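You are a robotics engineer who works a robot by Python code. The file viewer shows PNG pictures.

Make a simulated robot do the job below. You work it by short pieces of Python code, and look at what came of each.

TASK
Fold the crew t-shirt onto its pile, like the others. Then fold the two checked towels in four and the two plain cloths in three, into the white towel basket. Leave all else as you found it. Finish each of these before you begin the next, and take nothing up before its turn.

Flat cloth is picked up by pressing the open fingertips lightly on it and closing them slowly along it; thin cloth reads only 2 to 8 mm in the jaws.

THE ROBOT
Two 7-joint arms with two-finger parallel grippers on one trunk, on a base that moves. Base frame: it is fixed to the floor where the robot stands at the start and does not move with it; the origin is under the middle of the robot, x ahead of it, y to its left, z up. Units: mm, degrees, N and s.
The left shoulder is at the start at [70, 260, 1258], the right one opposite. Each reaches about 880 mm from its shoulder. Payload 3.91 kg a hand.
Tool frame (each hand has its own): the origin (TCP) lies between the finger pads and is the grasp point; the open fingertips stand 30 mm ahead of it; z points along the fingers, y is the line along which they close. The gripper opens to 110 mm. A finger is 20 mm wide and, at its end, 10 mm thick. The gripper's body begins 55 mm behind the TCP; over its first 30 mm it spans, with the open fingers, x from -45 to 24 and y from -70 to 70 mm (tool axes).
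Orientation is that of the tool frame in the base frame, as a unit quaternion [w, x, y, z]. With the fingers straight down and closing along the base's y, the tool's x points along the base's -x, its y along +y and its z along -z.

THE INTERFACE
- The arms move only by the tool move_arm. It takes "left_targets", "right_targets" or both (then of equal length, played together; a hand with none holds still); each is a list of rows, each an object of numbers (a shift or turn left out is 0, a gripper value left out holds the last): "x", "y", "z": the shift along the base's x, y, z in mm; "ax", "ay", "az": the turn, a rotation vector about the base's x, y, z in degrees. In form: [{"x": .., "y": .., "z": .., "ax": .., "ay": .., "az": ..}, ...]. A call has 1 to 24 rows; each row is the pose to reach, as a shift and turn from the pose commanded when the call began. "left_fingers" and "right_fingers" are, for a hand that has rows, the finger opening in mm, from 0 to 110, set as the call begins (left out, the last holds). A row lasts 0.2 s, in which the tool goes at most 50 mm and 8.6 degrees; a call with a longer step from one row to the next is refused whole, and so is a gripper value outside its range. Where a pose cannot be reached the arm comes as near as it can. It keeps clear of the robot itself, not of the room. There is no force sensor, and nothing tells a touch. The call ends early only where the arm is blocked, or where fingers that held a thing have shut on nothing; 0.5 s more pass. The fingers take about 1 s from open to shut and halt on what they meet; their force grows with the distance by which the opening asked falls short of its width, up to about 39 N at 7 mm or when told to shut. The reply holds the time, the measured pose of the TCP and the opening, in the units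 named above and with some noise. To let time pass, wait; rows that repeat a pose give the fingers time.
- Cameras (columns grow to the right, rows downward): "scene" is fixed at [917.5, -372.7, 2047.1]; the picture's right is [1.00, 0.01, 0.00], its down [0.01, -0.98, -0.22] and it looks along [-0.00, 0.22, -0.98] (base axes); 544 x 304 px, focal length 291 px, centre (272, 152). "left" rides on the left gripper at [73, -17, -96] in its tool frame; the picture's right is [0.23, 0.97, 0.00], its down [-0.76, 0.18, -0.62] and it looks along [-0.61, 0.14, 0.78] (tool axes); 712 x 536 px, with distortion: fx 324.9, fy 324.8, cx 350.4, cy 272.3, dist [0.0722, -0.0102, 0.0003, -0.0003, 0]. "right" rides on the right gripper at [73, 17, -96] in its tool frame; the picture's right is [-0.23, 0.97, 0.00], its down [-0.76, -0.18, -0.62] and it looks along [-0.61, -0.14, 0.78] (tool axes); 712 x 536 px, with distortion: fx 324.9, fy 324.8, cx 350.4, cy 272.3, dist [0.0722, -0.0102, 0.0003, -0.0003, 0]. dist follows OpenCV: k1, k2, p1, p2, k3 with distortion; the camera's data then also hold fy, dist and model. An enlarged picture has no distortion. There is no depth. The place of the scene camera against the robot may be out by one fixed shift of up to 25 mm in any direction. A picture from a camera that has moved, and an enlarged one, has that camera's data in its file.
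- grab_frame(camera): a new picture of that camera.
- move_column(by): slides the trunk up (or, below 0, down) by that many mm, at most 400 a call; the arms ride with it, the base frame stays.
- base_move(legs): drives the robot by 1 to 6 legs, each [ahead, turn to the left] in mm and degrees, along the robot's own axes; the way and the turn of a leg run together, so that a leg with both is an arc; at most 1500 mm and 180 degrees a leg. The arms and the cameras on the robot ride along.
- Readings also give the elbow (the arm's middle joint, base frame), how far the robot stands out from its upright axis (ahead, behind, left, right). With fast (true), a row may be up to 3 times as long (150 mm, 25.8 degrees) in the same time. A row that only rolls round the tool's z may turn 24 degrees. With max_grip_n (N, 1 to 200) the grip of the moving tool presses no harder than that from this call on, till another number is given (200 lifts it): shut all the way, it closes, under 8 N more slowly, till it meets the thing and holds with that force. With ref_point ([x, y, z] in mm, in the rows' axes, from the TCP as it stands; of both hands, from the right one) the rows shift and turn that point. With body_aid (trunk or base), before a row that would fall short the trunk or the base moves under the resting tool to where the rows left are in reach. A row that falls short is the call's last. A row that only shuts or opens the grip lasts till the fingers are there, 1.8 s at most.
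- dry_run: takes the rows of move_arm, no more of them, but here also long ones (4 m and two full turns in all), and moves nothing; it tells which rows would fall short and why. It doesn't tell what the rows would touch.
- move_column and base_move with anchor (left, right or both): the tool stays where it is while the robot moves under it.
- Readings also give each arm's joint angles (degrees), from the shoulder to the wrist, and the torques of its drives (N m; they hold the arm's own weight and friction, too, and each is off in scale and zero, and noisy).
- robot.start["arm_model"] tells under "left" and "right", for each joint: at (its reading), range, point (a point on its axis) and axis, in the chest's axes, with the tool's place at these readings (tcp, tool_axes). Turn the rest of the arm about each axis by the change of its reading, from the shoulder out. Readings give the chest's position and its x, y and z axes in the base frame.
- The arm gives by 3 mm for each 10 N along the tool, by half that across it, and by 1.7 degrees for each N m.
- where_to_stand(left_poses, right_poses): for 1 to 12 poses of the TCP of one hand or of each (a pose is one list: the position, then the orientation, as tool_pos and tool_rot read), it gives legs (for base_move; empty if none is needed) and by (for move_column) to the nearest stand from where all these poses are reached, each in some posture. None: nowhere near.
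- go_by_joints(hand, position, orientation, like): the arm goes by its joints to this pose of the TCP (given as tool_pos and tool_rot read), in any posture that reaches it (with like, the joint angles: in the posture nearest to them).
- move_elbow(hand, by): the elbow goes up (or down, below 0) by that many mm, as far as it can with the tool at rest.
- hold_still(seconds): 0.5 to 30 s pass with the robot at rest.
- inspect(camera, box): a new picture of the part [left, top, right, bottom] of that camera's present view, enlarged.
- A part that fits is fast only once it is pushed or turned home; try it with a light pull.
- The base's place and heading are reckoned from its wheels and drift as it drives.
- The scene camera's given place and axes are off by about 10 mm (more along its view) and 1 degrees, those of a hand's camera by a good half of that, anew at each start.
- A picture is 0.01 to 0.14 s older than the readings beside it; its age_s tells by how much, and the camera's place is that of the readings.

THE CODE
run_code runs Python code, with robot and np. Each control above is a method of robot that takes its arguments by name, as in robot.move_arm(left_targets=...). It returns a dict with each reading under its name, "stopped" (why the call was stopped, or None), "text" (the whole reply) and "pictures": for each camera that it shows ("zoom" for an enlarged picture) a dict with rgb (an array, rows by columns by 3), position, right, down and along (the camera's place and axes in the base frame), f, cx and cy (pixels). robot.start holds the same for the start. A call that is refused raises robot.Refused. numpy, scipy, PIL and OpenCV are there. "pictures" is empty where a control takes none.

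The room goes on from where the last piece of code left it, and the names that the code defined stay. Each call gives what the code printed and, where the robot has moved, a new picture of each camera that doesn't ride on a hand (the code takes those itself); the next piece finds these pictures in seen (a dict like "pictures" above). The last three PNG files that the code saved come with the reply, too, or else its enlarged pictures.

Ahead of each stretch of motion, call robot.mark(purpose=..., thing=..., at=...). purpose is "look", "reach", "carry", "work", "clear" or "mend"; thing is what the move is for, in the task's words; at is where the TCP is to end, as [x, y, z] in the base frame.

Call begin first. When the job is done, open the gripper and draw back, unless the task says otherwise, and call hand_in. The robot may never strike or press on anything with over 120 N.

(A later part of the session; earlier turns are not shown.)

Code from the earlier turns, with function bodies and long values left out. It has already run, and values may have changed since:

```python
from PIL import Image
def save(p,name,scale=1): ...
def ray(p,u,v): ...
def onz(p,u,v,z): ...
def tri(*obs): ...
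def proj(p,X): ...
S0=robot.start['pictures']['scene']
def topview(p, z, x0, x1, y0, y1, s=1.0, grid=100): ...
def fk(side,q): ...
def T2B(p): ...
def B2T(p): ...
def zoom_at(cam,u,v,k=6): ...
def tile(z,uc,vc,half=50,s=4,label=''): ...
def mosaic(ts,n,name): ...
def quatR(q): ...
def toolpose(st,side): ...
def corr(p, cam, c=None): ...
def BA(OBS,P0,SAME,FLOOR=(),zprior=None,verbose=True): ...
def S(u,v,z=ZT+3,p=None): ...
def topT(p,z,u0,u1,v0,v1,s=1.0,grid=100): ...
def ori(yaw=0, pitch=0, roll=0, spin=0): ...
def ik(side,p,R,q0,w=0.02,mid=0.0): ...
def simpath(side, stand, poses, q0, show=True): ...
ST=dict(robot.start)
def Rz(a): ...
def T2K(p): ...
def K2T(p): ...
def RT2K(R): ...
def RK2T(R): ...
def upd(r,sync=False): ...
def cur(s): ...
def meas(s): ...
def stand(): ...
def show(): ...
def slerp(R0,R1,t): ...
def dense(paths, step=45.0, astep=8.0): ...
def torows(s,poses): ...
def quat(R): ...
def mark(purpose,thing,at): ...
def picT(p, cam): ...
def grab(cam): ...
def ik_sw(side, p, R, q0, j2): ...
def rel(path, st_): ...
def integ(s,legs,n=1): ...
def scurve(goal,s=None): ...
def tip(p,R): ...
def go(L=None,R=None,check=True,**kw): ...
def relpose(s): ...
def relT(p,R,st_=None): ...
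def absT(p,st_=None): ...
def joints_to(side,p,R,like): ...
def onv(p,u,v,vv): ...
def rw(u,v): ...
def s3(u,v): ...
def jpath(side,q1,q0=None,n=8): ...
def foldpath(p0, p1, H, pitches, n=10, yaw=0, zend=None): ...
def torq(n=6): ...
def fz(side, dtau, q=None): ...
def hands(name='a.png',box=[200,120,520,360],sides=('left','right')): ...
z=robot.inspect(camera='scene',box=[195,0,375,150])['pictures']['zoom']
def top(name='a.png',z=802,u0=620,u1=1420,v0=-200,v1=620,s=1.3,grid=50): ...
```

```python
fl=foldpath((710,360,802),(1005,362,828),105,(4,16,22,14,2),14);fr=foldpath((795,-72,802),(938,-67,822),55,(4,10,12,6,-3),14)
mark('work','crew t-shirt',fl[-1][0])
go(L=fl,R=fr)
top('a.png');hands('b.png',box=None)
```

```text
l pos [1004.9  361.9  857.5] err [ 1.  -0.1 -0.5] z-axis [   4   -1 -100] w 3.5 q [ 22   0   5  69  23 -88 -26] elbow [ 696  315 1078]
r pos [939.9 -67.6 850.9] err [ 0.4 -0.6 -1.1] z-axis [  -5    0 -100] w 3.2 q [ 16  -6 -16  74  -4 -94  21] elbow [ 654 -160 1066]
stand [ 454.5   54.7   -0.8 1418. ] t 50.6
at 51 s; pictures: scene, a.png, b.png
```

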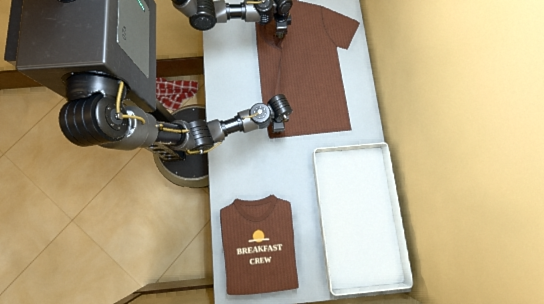

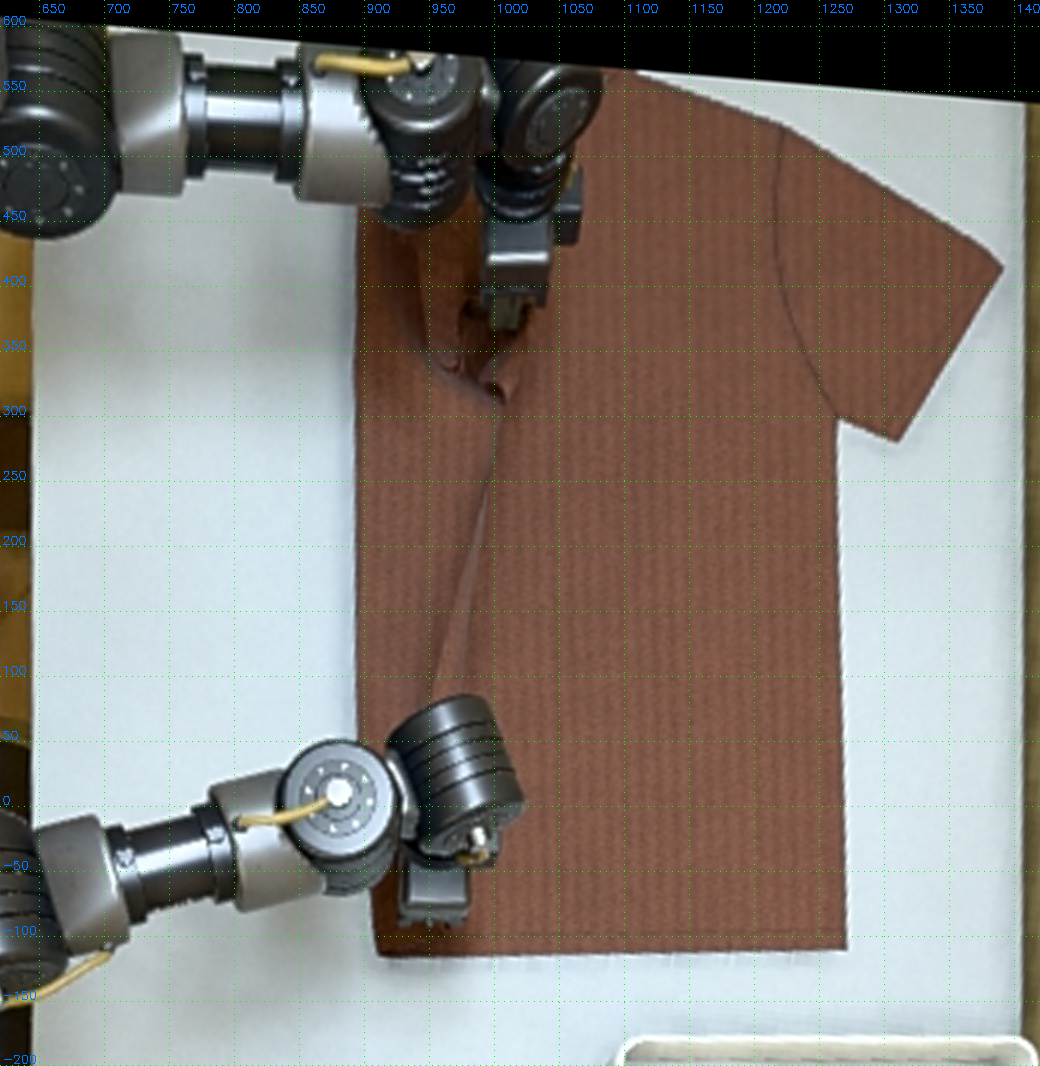

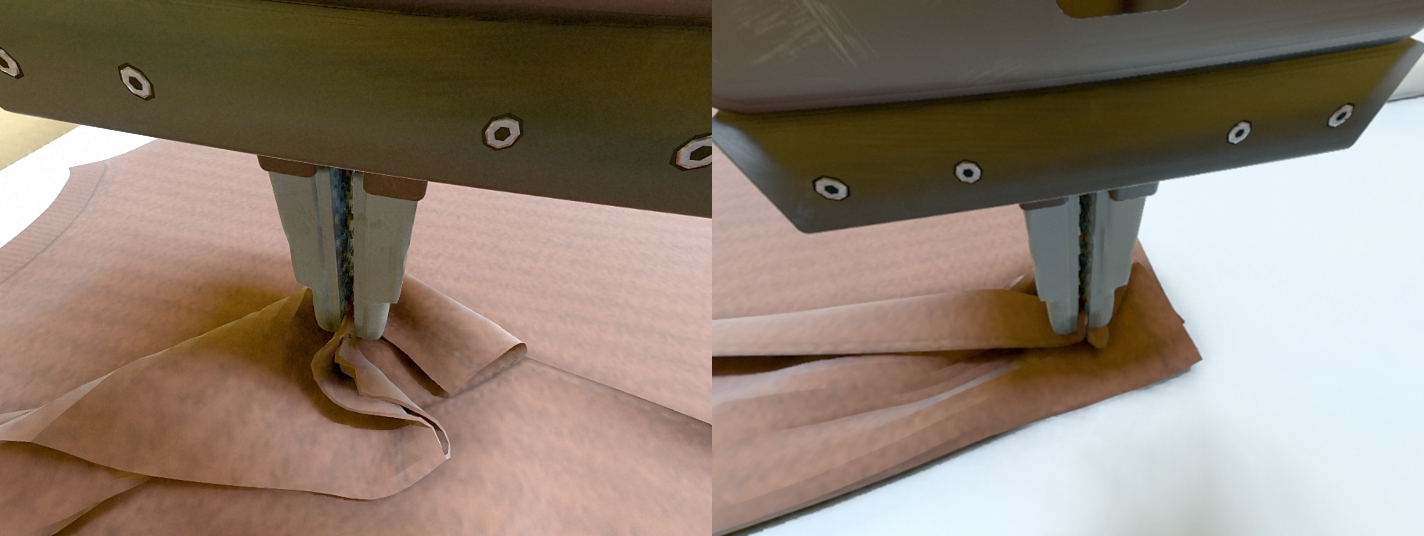

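```python
mark('mend','crew t-shirt',(985,342,850))
pL=[tip((950,352,885),ori(0,14)),tip((890,344,925),ori(0,22))]
pR=[tip((895,-60,855),ori(0,6)),tip((858,-54,872),ori(0,10))]
go(L=pL,R=pR,step=30)
top('a.png',s=1.0);hands('b.png',box=None)
```

```text
l pos [878.5 344.2 953.1] err [-0.3  0.2  0.3] z-axis [ 37   0 -93] w 3.5 q [ -6   2  -1 120  27 -92 -24] elbow [ 517  323 1039]
r pos [852.1 -53.9 901.4] err [-0.7  0.1 -0.1] z-axis [ 17   0 -99] w 3.2 q [  2   4 -33 105  -2 -96  34] elbow [ 561 -221 1041]
stand [ 454.5   54.7   -0.8 1418. ] t 53.0
at 53 s; pictures: scene, a.png, b.png
```

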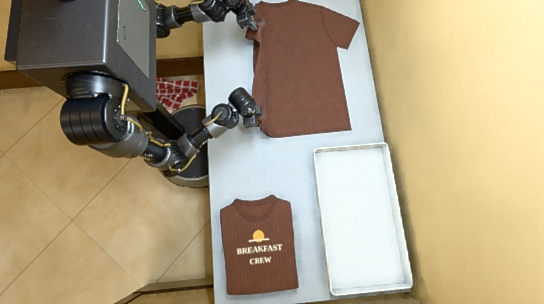

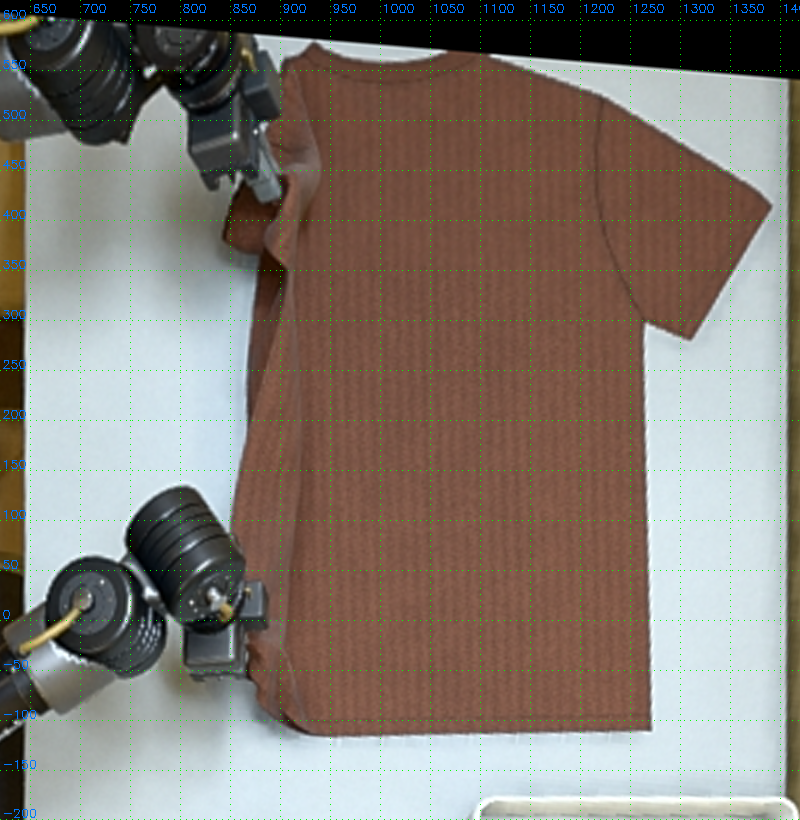

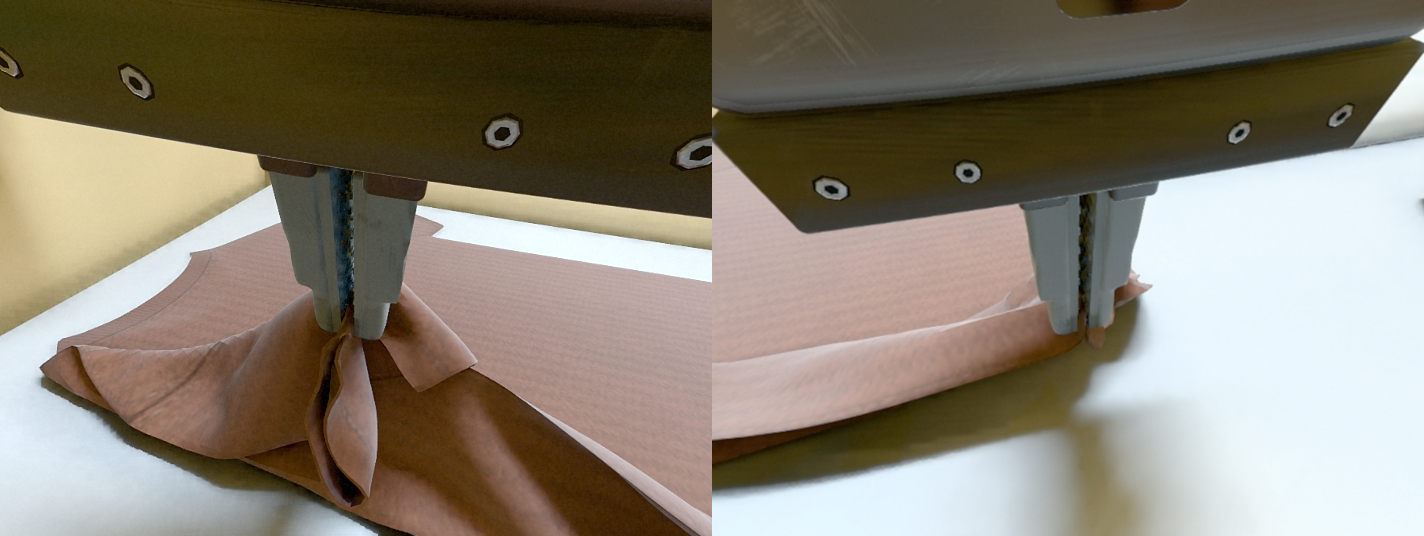

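```python
pL=[tip((905,344,885),ori(0,15)),tip((945,346,850),ori(0,2)),tip((992,348,826),ori(0,-18))]
pR=[tip((865,-56,842),ori(0,3)),tip((895,-60,828),ori(0,-12)),tip((930,-62,822),ori(0,-28))]
mark('work','crew t-shirt',pL[-1][0])
go(L=pL,R=pR,step=18,astep=6)
top('a.png',s=1.0);hands('b.png',box=None)
```

```text
Traceback (most recent call last):
  File "code39", line 4, in <module>
    go(L=pL,R=pR,step=18,astep=6)
    ~~^^^^^^^^^^^^^^^^^^^^^^^^^^^
  File "code20", line 10, in go
    if 'fall short' in r['text']: raise RuntimeError('dry run: '+r['text'])
                                  ^^^^^^^^^^^^^^^^^^^^^^^^^^^^^^^^^^^^^^^^^
RuntimeError: dry run: right hand would fall short: row 8, 9, 10, 11 (row 8: the arm would meet the robot's body; short by 8.0 mm and 3.0 degrees; another posture of the arm reaches the last pose; with body_aid the robot looks for a place from which the rows are in reach)
at 53 s; pictures: scene
```

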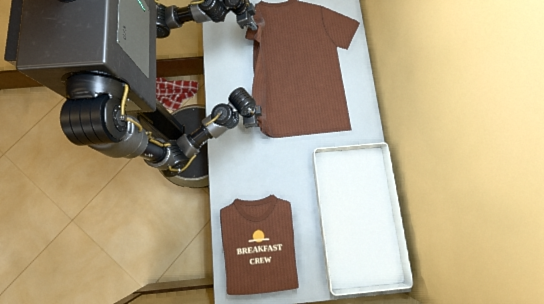

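```python
for a,b in ((-4,-30),(-4,-22),(-3,-16),(0,-12)):
    pR=[tip((865,-56,842),ori(0,3)),tip((900,-60,826),ori(0,a)),tip((932,-62,820),ori(0,b))]
    go(L=pL,R=pR,step=18,astep=6,dry=True)
    simpath('right',stand(),pR,ST['right_joint angles'])
```

```text
12 rows; every row is in reach
r [863.4 -56.  872. ] q [  4  -1 -25  96  -3 -97  27] err 0 0 elbow [ 573 -189 1042]
r [902.1 -60.  855.9] q [ 11  -6 -18  82  -4 -98  22] err 0 0 elbow [ 622 -162 1055]
r [947. -62. 846.] q [  37  -12   -5   33   -3 -100   15] err 0 0 elbow [ 767 -131 1140]
11 rows; every row is in reach
r [863.4 -56.  872. ] q [  4  -1 -25  96  -3 -97  27] err 0 0 elbow [ 573 -189 1042]
r [902.1 -60.  855.9] q [ 11  -6 -18  82  -4 -98  22] err 0 0 elbow [ 622 -162 1055]
r [943.2 -62.  847.8] q [  28  -11   -8   51   -4 -102   17] err 0 0 elbow [ 723 -135 1105]
11 rows; every row is in reach
r [863.4 -56.  872. ] q [  4  -1 -25  96  -3 -97  27] err 0 0 elbow [ 573 -189 1042]
r [901.6 -60.  856. ] q [ 10  -5 -19  83  -4 -97  22] err 0 0 elbow [ 618 -164 1054]
r [940.3 -62.  848.8] q [  23  -10  -11   60   -4 -101   18] err 0 0 elbow [ 697 -140 1089]
11 rows; every row is in reach
r [863.4 -56.  872. ] q [  4  -1 -25  96  -3 -97  27] err 0 0 elbow [ 573 -189 1042]
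r [900. -60. 856.] q [  9  -4 -21  85  -4 -95  24] err 0 0 elbow [ 610 -172 1051]
r [938.2 -62.  849.3] q [ 21  -9 -12  65  -5 -99  19] err 0 0 elbow [ 681 -145 1080]
at 53 s; pictures: scene
```

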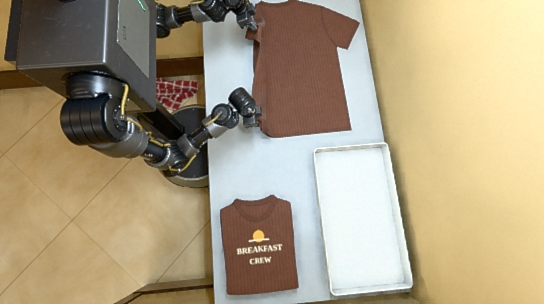

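```python
pR=[tip((865,-56,842),ori(0,3)),tip((900,-60,826),ori(0,-4)),tip((932,-62,820),ori(0,-29))]
mark('work','crew t-shirt',pL[-1][0])
go(L=pL,R=pR,step=18,astep=6)
top('a.png',s=1.0);hands('b.png',box=None)
```

```text
l pos [1001.4  348.2  854. ] err [ 0.2  0.2 -0.5] z-axis [-31   0 -95] w 3.5 q [ 34   2  -1  46  19 -98 -19] elbow [ 765  323 1121]
r pos [946.7 -62.2 846.1] err [ 0.1 -0.2 -0.1] z-axis [-49   0 -87] w 3.2 q [  35  -12   -8   36    6 -101    7] elbow [ 760 -127 1135]
stand [ 454.5   54.7   -0.8 1417.5] t 56.5
at 57 s; pictures: scene, a.png, b.png
```

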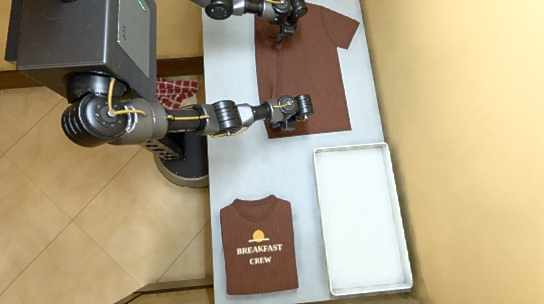

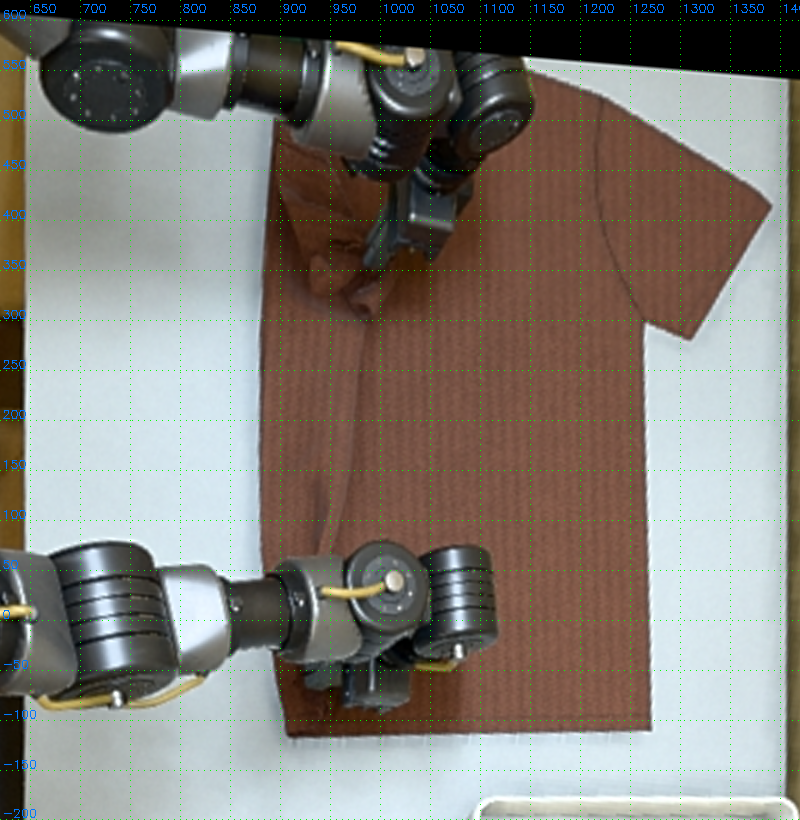

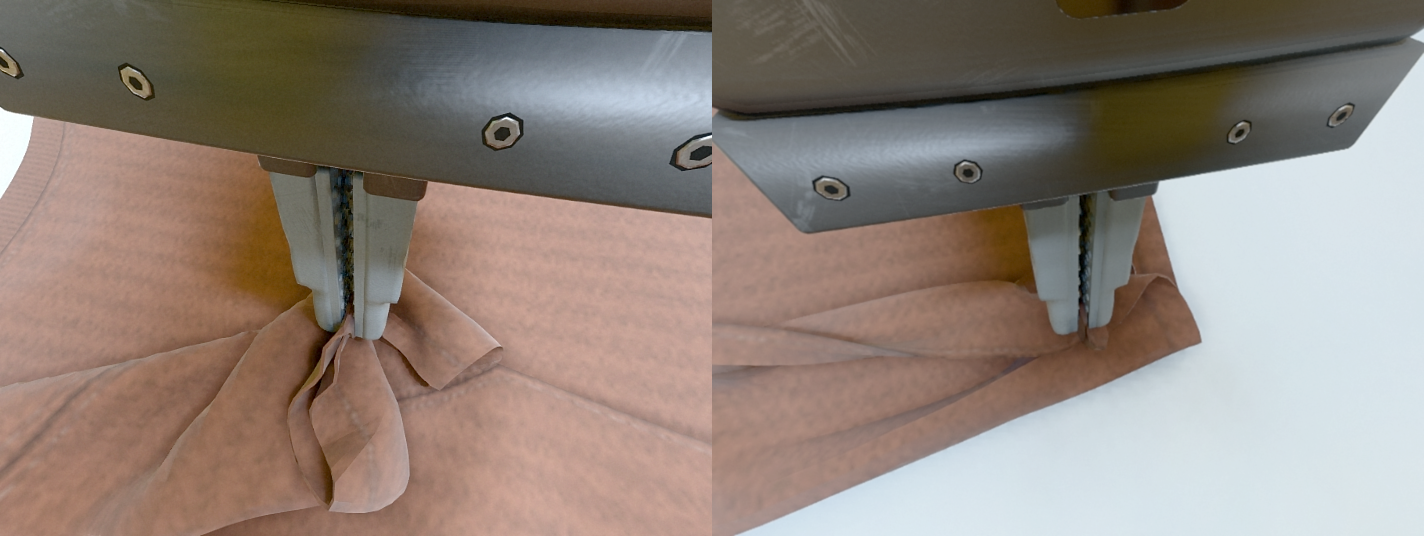

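```python
mark('clear','crew t-shirt',(1030,350,900))
go(L=[cur('left')],R=[cur('right')],lf=36,rf=36,quiet=True)
go(L=[tip((1012,350,840),ori(0,-10)),tip((1060,352,885),ori(0,18))],R=[tip((955,-62,835),ori(0,-20)),tip((1030,-66,885),ori(0,18))],step=30)
top('a.png',s=1.0);hands('b.png',box=None)
```

```text
l pos [1050.6  352.3  913.9] err [-0.1  0.3  0.4] z-axis [ 31   0 -95] w 36.6 q [ 20  -2   7  80  19 -82 -25] elbow [ 689  300 1074]
r pos [1020.3  -66.4  913.3] err [-0.4 -0.4 -0.2] z-axis [ 31   0 -95] w 36.1 q [ 20  -2 -26  81  11 -83  14] elbow [ 673 -180 1072]
stand [ 454.5   54.7   -0.8 1417.5] t 64.0
at 64 s; pictures: scene, a.png, b.png
```

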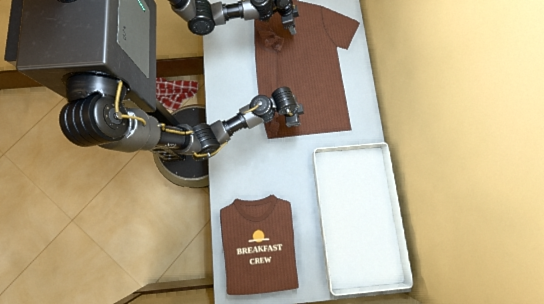

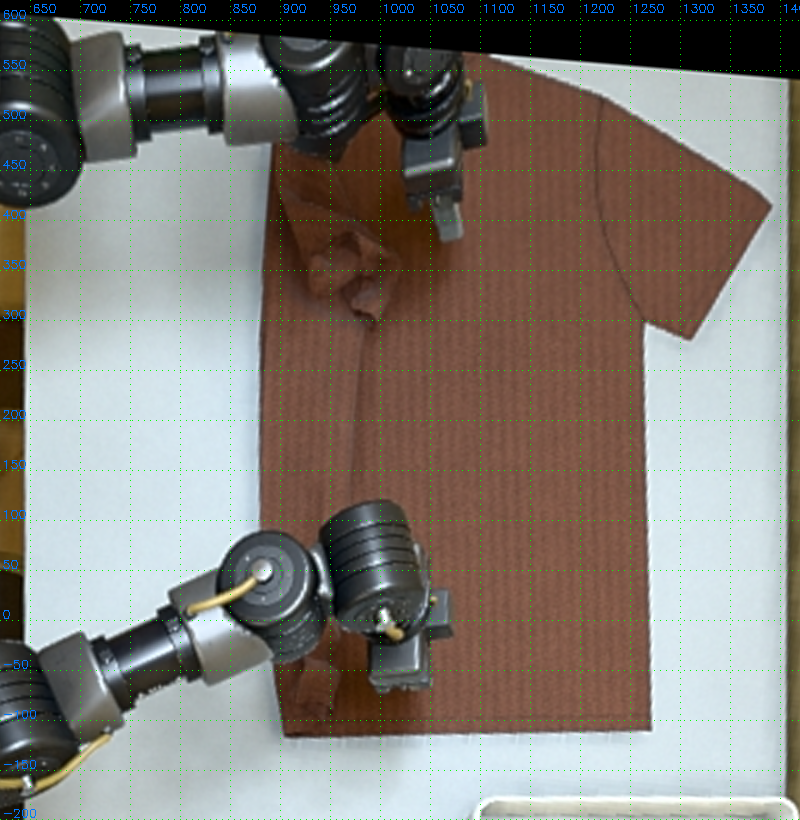

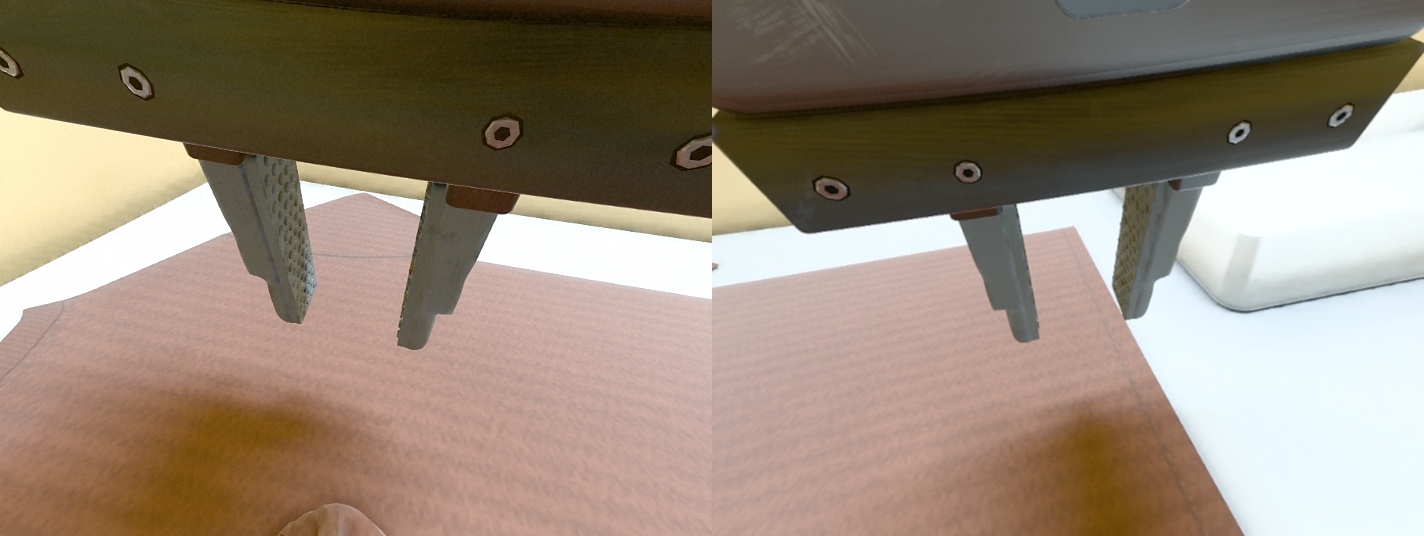

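```python
def zs(u,v,half=100,z=805,name=None,scale=2,gamma=0.7,n=4):
    St=picT(S0,'scene');c=proj(St,[u,v,z])[0];k=half/1300*291.3
    kx=max(k,45);ky=max(k,26)
    box=[int(max(0,c[0]-kx)),int(max(0,c[1]-ky)),int(min(544,c[0]+kx)),int(min(304,c[1]+ky))]
    zz=[robot.inspect(camera='scene',box=box)['pictures']['zoom'] for _ in range(n)]
    p=dict(zz[0]);p['rgb']=np.mean([a['rgb'] for a in zz],0)
    p['rgb']=255*(p['rgb']/255)**gamma
    im=topview(picT(p,'scene'),z,u-half,u+half,v-half,v+half,scale*200/half,50 if half>70 else 20)
    if name: Image.fromarray(im).save(name)
    return im
mosaic([zs(960,400,120),zs(950,-20,120)],2,'a.png')
```

```text
at 64 s; pictures: a.png
```

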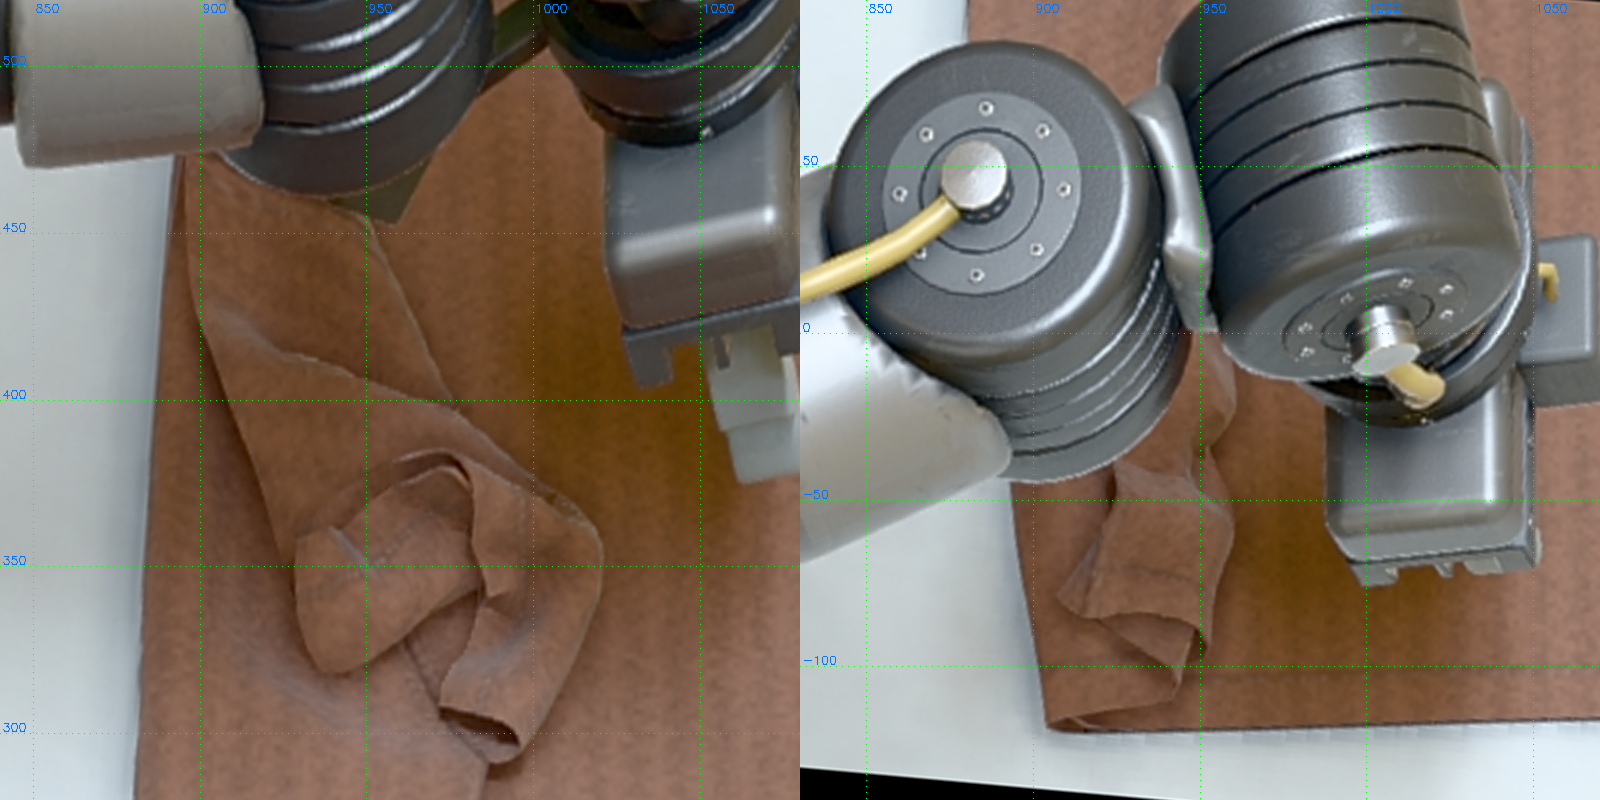

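```python
mark('mend','crew t-shirt',(925,335,880))
La=grab('left')
go(L=[tip((915,338,868),ori(0,14))],step=40)
Lb=grab('left');Sb=robot.inspect(camera='scene',box=[235,10,325,61])['pictures']['zoom']
Image.fromarray((255*(np.rot90(Lb['rgb'],2)/255.)**0.7).astype('uint8')).resize((1424,1072),Image.LANCZOS).save('a.png')
save(Sb,'b.png',2)
```

```text
l pos [908.3 338.  897.1] err [ 0.5  0.  -0. ] z-axis [ 24   0 -97] w 36.6 q [  0   0   0 104  22 -90 -21] elbow [ 558  314 1039]
r pos [1020.8  -66.7  913.1] err [ 0.  -0.7 -0.4] z-axis [ 31   0 -95] w 36.1 q [ 20  -2 -26  81  11 -83  14] elbow [ 673 -180 1072]
stand [ 454.5   54.7   -0.8 1417.5] t 65.4
at 65 s; pictures: scene, a.png, b.png
```

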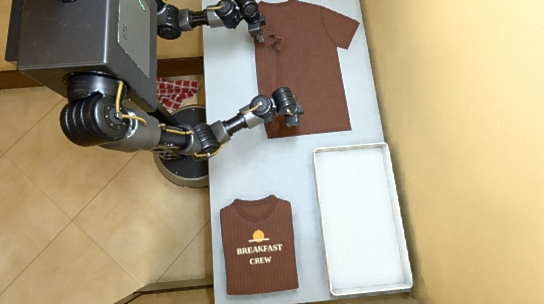

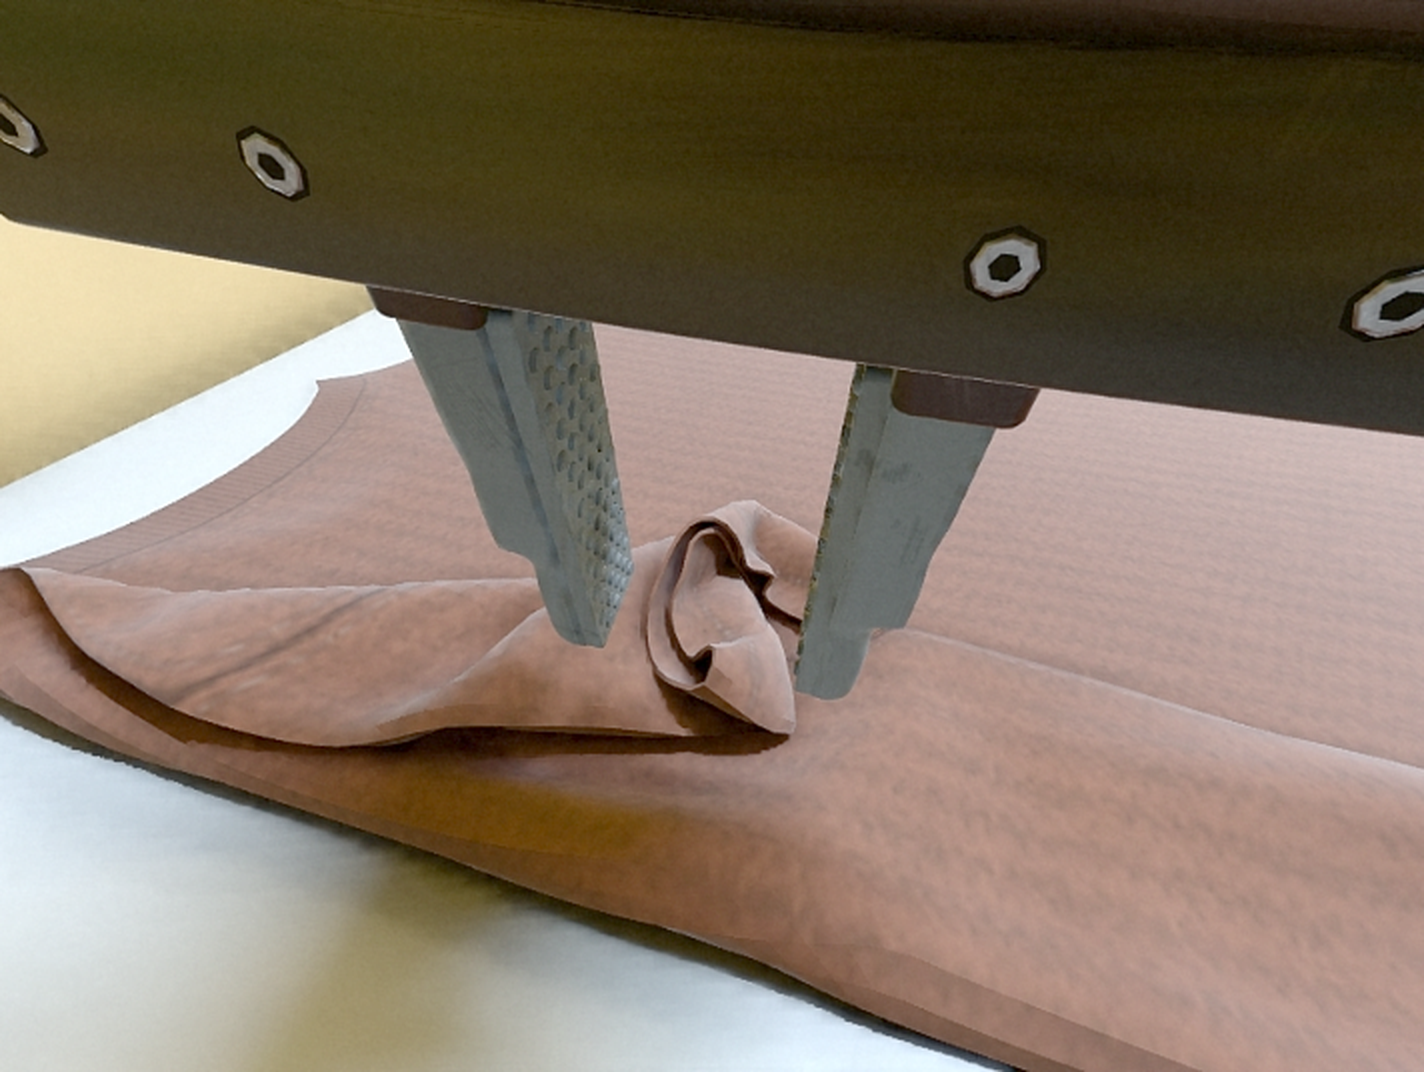

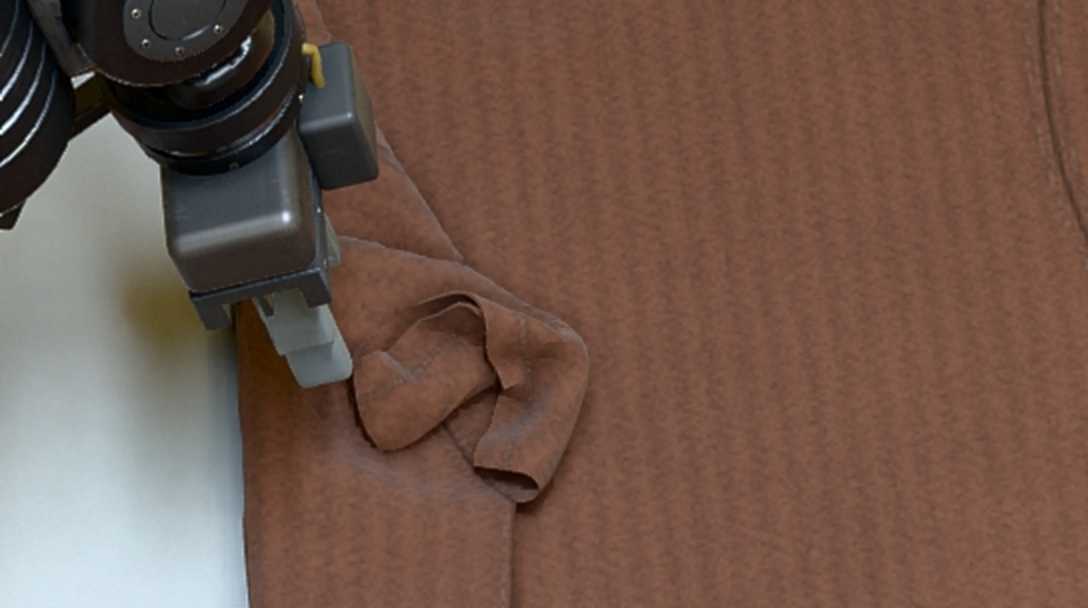

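```python
lb=picT(Lb,'left');sb=picT(Sb,'scene')
def h2(u,v,k=2): return (u+.5)/k-.5,(v+.5)/k-.5
for n,a,b in (('tip',(722,642),(385,352)),('tip2',(705,680),(363,354)),('low',(795,735),(383,450)),('arch',(715,517),(470,294)),('arch2',(750,503),(525,317)),('notch',(772,578),(516,388))):
    print(n,tri((lb,*rw(*a)),(sb,*h2(*b))))
```

```text
tip (array([940. , 339.1, 836.1]), [np.float64(0.667497283642142), np.float64(0.66749728364195)])
tip2 (array([931.4, 341.6, 831.2]), [np.float64(1.3000138968488455), np.float64(1.3000138968490353)])
low (array([937.1, 315.7, 808.3]), [np.float64(0.21629122581399957), np.float64(0.21629122581400428)])
arch (array([973.4, 350.2, 850.9]), [np.float64(1.3575712634587573), np.float64(1.3575712634588237)])
arch2 (array([993.7, 343.3, 843.7]), [np.float64(1.6415484745129478), np.float64(1.6415484745130884)])
notch (array([990.1, 332. , 816.7]), [np.float64(0.8224146352573466), np.float64(0.8224146352573237)])
at 65 s; pictures: none, as the robot has not moved
```

```python
mark('mend','crew t-shirt',(936,336,845))
go(L=[tip((930,336,850),ori(0,14)),tip((940,336,816),ori(0,14))],lf=50,step=25,quiet=True)
go(L=[cur('left')],lf=0)
hands('a.png',sides=('left',))
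```

```text
l pos [933.5 336.7 845.3] err [0.8 0.7 0.2] z-axis [ 24   0 -97] w 3.9 q [  4  -5   6  90  23 -79 -28] elbow [ 586  281 1044]
r pos [1020.   -66.6  913.6] err [-0.8 -0.6  0.1] z-axis [ 31   0 -95] w 36.1 q [ 20  -2 -26  81  11 -83  14] elbow [ 673 -180 1072]
stand [ 454.5   54.7   -0.8 1417.8] t 69.5
at 69 s; pictures: scene, a.png
```

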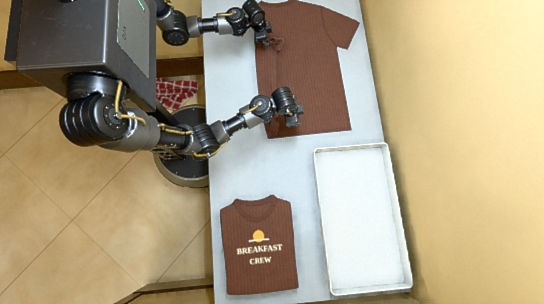

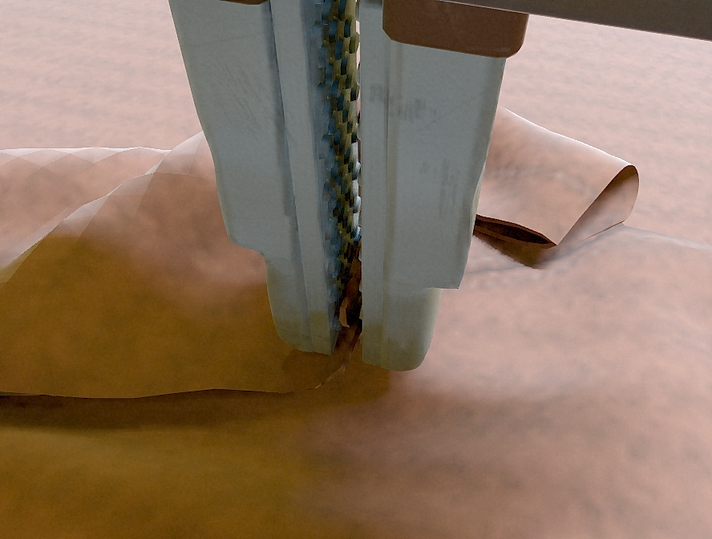

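```python
mark('mend','crew t-shirt',(1075,400,855))
go(L=[tip((970,360,880),ori(0,18)),tip((1030,390,868),ori(0,14)),tip((1075,402,826),ori(0,0))],step=25)
hands('a.png',sides=('left',),box=None);top('b.png',u0=820,u1=1220,v0=200,v1=600,s=2);
```

```text
l pos [1075.2  401.8  855.1] err [ 0.2 -0.2 -0.9] z-axis [   0    0 -100] w 3.9 q [ 39   4  10  38  16 -77 -25] elbow [ 790  338 1143]
r pos [1020.   -66.6  913.6] err [-0.8 -0.6  0.1] z-axis [ 31   0 -95] w 36.1 q [ 20  -2 -26  81  11 -83  14] elbow [ 673 -180 1072]
stand [ 454.5   54.7   -0.8 1417.8] t 72.4
at 73 s; pictures: scene, a.png, b.png
```

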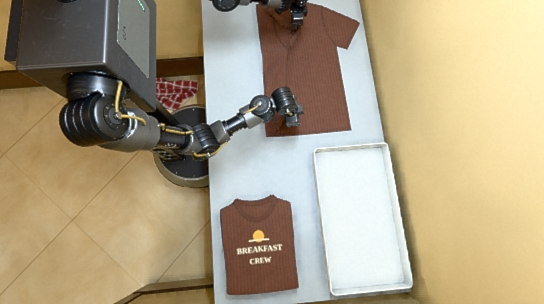

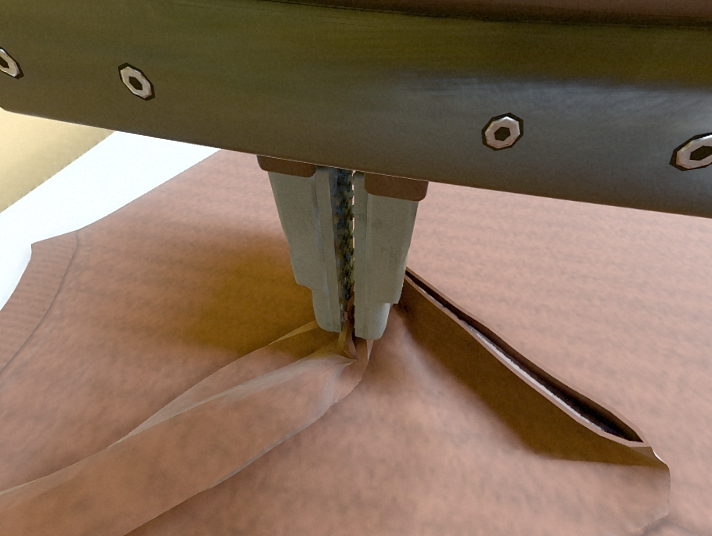

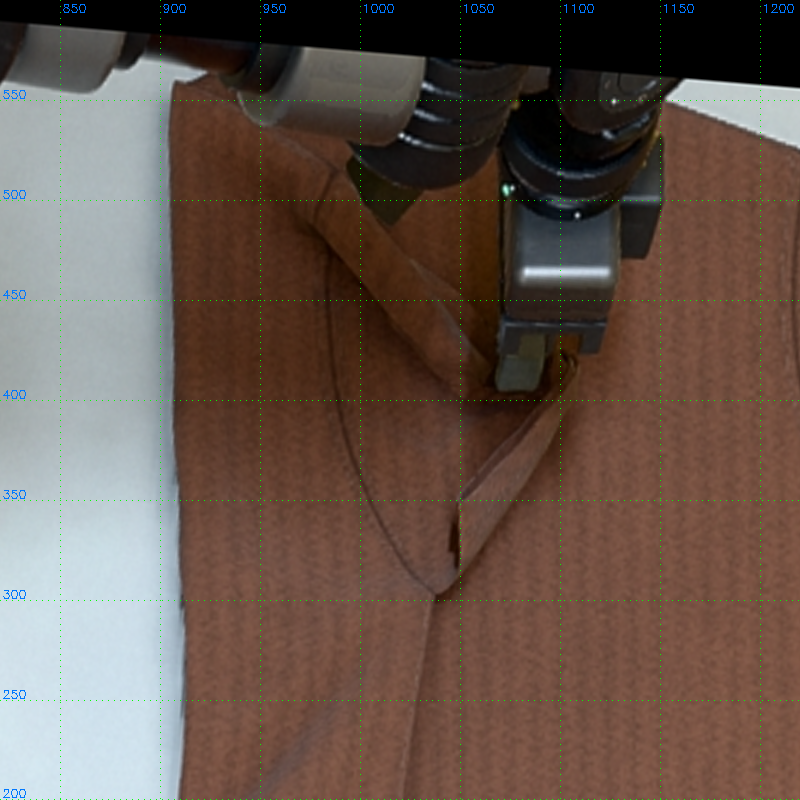

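```python
mark('mend','crew t-shirt',(1020,398,855))
go(L=[tip((1010,398,900),ori(0,15)),tip((920,395,955),ori(0,30)),tip((850,392,965),ori(0,32))],step=30)
hands('a.png',sides=('left',),box=None);top('b.png',u0=750,u1=1300,v0=-150,v1=600,s=1.3);
```

```text
l pos [834.6 391.9 989.7] err [ 0.5 -0.1 -0.7] z-axis [ 53   0 -85] w 3.9 q [ -8  -9  13 131  55 -91 -70] elbow [ 507  259 1042]
r pos [1020.1  -66.6  913.2] err [-0.7 -0.6 -0.3] z-axis [ 31   0 -95] w 36.1 q [ 20  -2 -26  81  11 -83  14] elbow [ 673 -180 1072]
stand [ 454.5   54.7   -0.8 1417.4] t 76.2
at 76 s; pictures: scene, a.png, b.png
```

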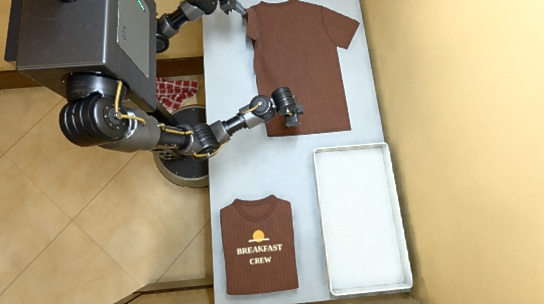

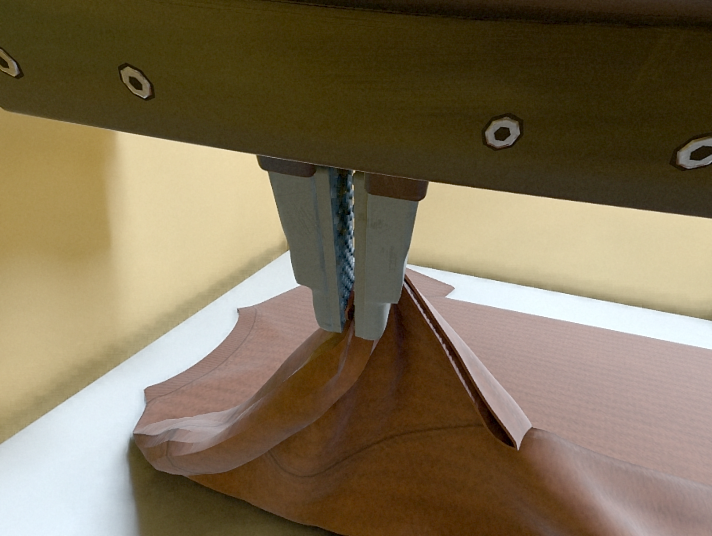

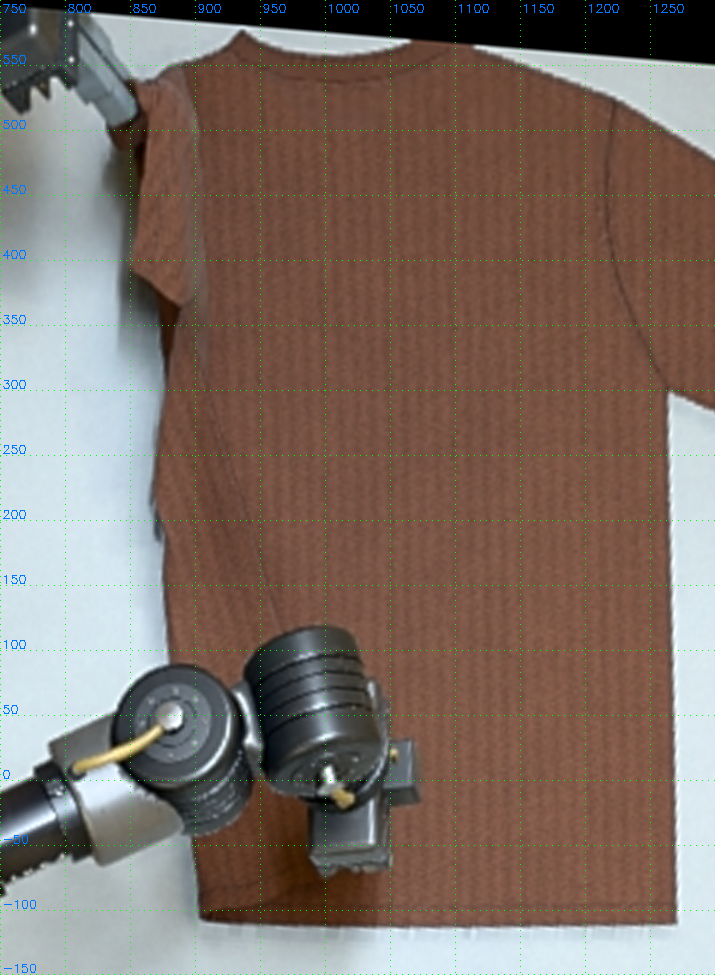

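```python
go(L=[tip((862,394,935),ori(0,28)),tip((940,398,880),ori(0,16)),tip((1010,404,824),ori(0,-8))],step=22)
hands('a.png',sides=('left',),box=None);top('b.png',u0=750,u1=1300,v0=-150,v1=600,s=1.3);
```

```text
l pos [1014.3  403.6  853.8] err [ 0.1 -0.4  0.1] z-axis [-14   0 -99] w 3.9 q [ 35   2   6  45  44 -87 -48] elbow [ 770  327 1125]
r pos [1019.5  -66.6  913.6] err [-1.3 -0.6  0.1] z-axis [ 31   0 -95] w 36.1 q [ 20  -2 -26  81  11 -83  14] elbow [ 673 -180 1072]
stand [ 454.5   54.7   -0.8 1418. ] t 79.4
at 80 s; pictures: scene, a.png, b.png
```

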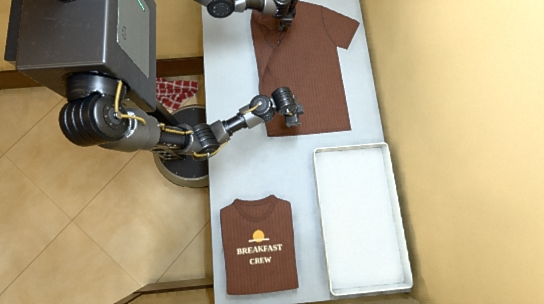

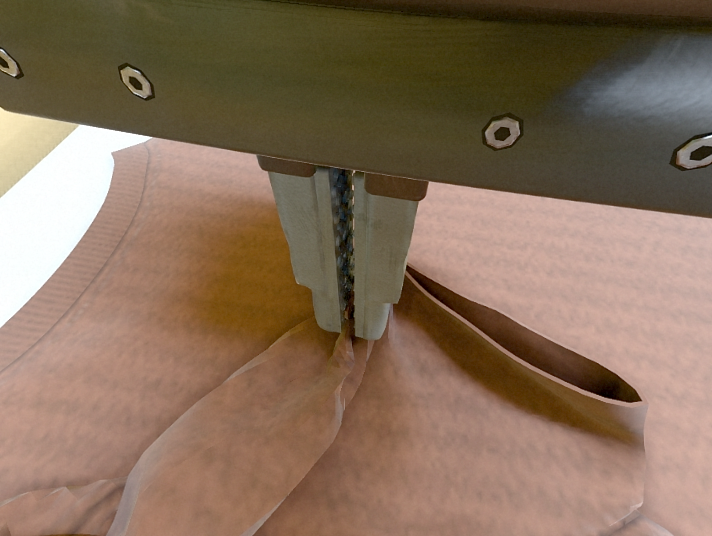

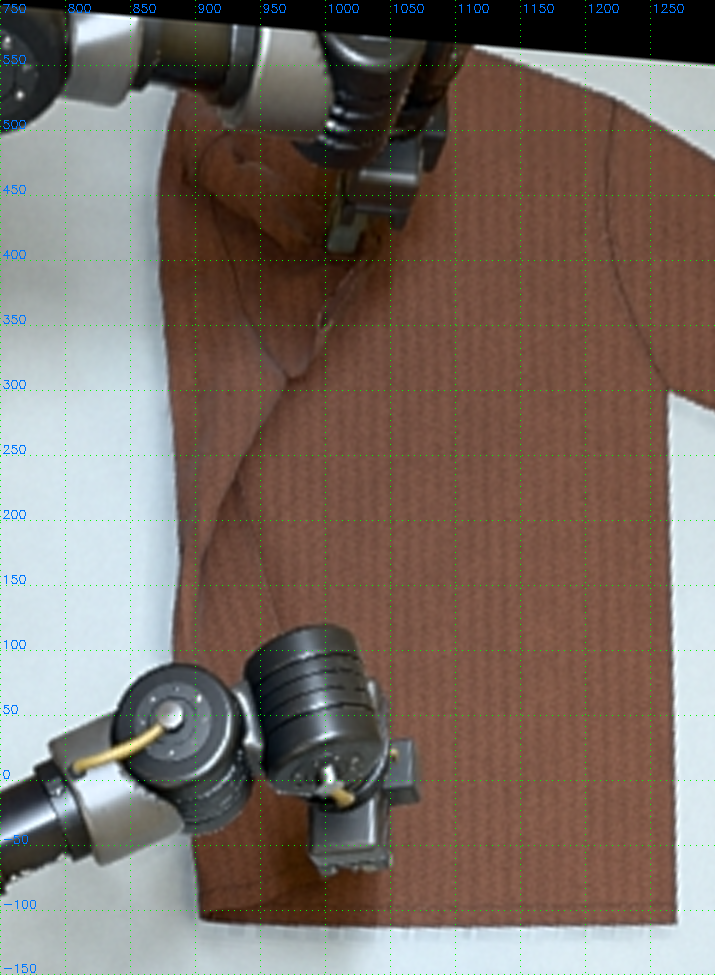

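```python
mark('clear','crew t-shirt',(1080,380,900))
go(L=[tip((1014,404,818),ori(0,-8))],lf=34,quiet=True)
go(L=[tip((1045,395,822),ori(0,0)),tip((1100,385,880),ori(0,22))],step=25)
top('b.png',u0=750,u1=1300,v0=-150,v1=600,s=1.3);
mosaic([zs(950,430,120),zs(950,180,120)],2,'a.png')
```

```text
l pos [1089.4  384.5  907. ] err [ 0.7 -0.5 -0.8] z-axis [ 37   0 -93] w 33.8 q [ 30  -8  23  68  32 -70 -51] elbow [ 740  270 1106]
r pos [1020.1  -66.7  913.2] err [-0.7 -0.7 -0.3] z-axis [ 31   0 -95] w 36.1 q [ 20  -2 -26  81  11 -83  14] elbow [ 673 -180 1072]
stand [ 454.5   54.7   -0.8 1418. ] t 82.3
at 82 s; pictures: scene, b.png, a.png
```

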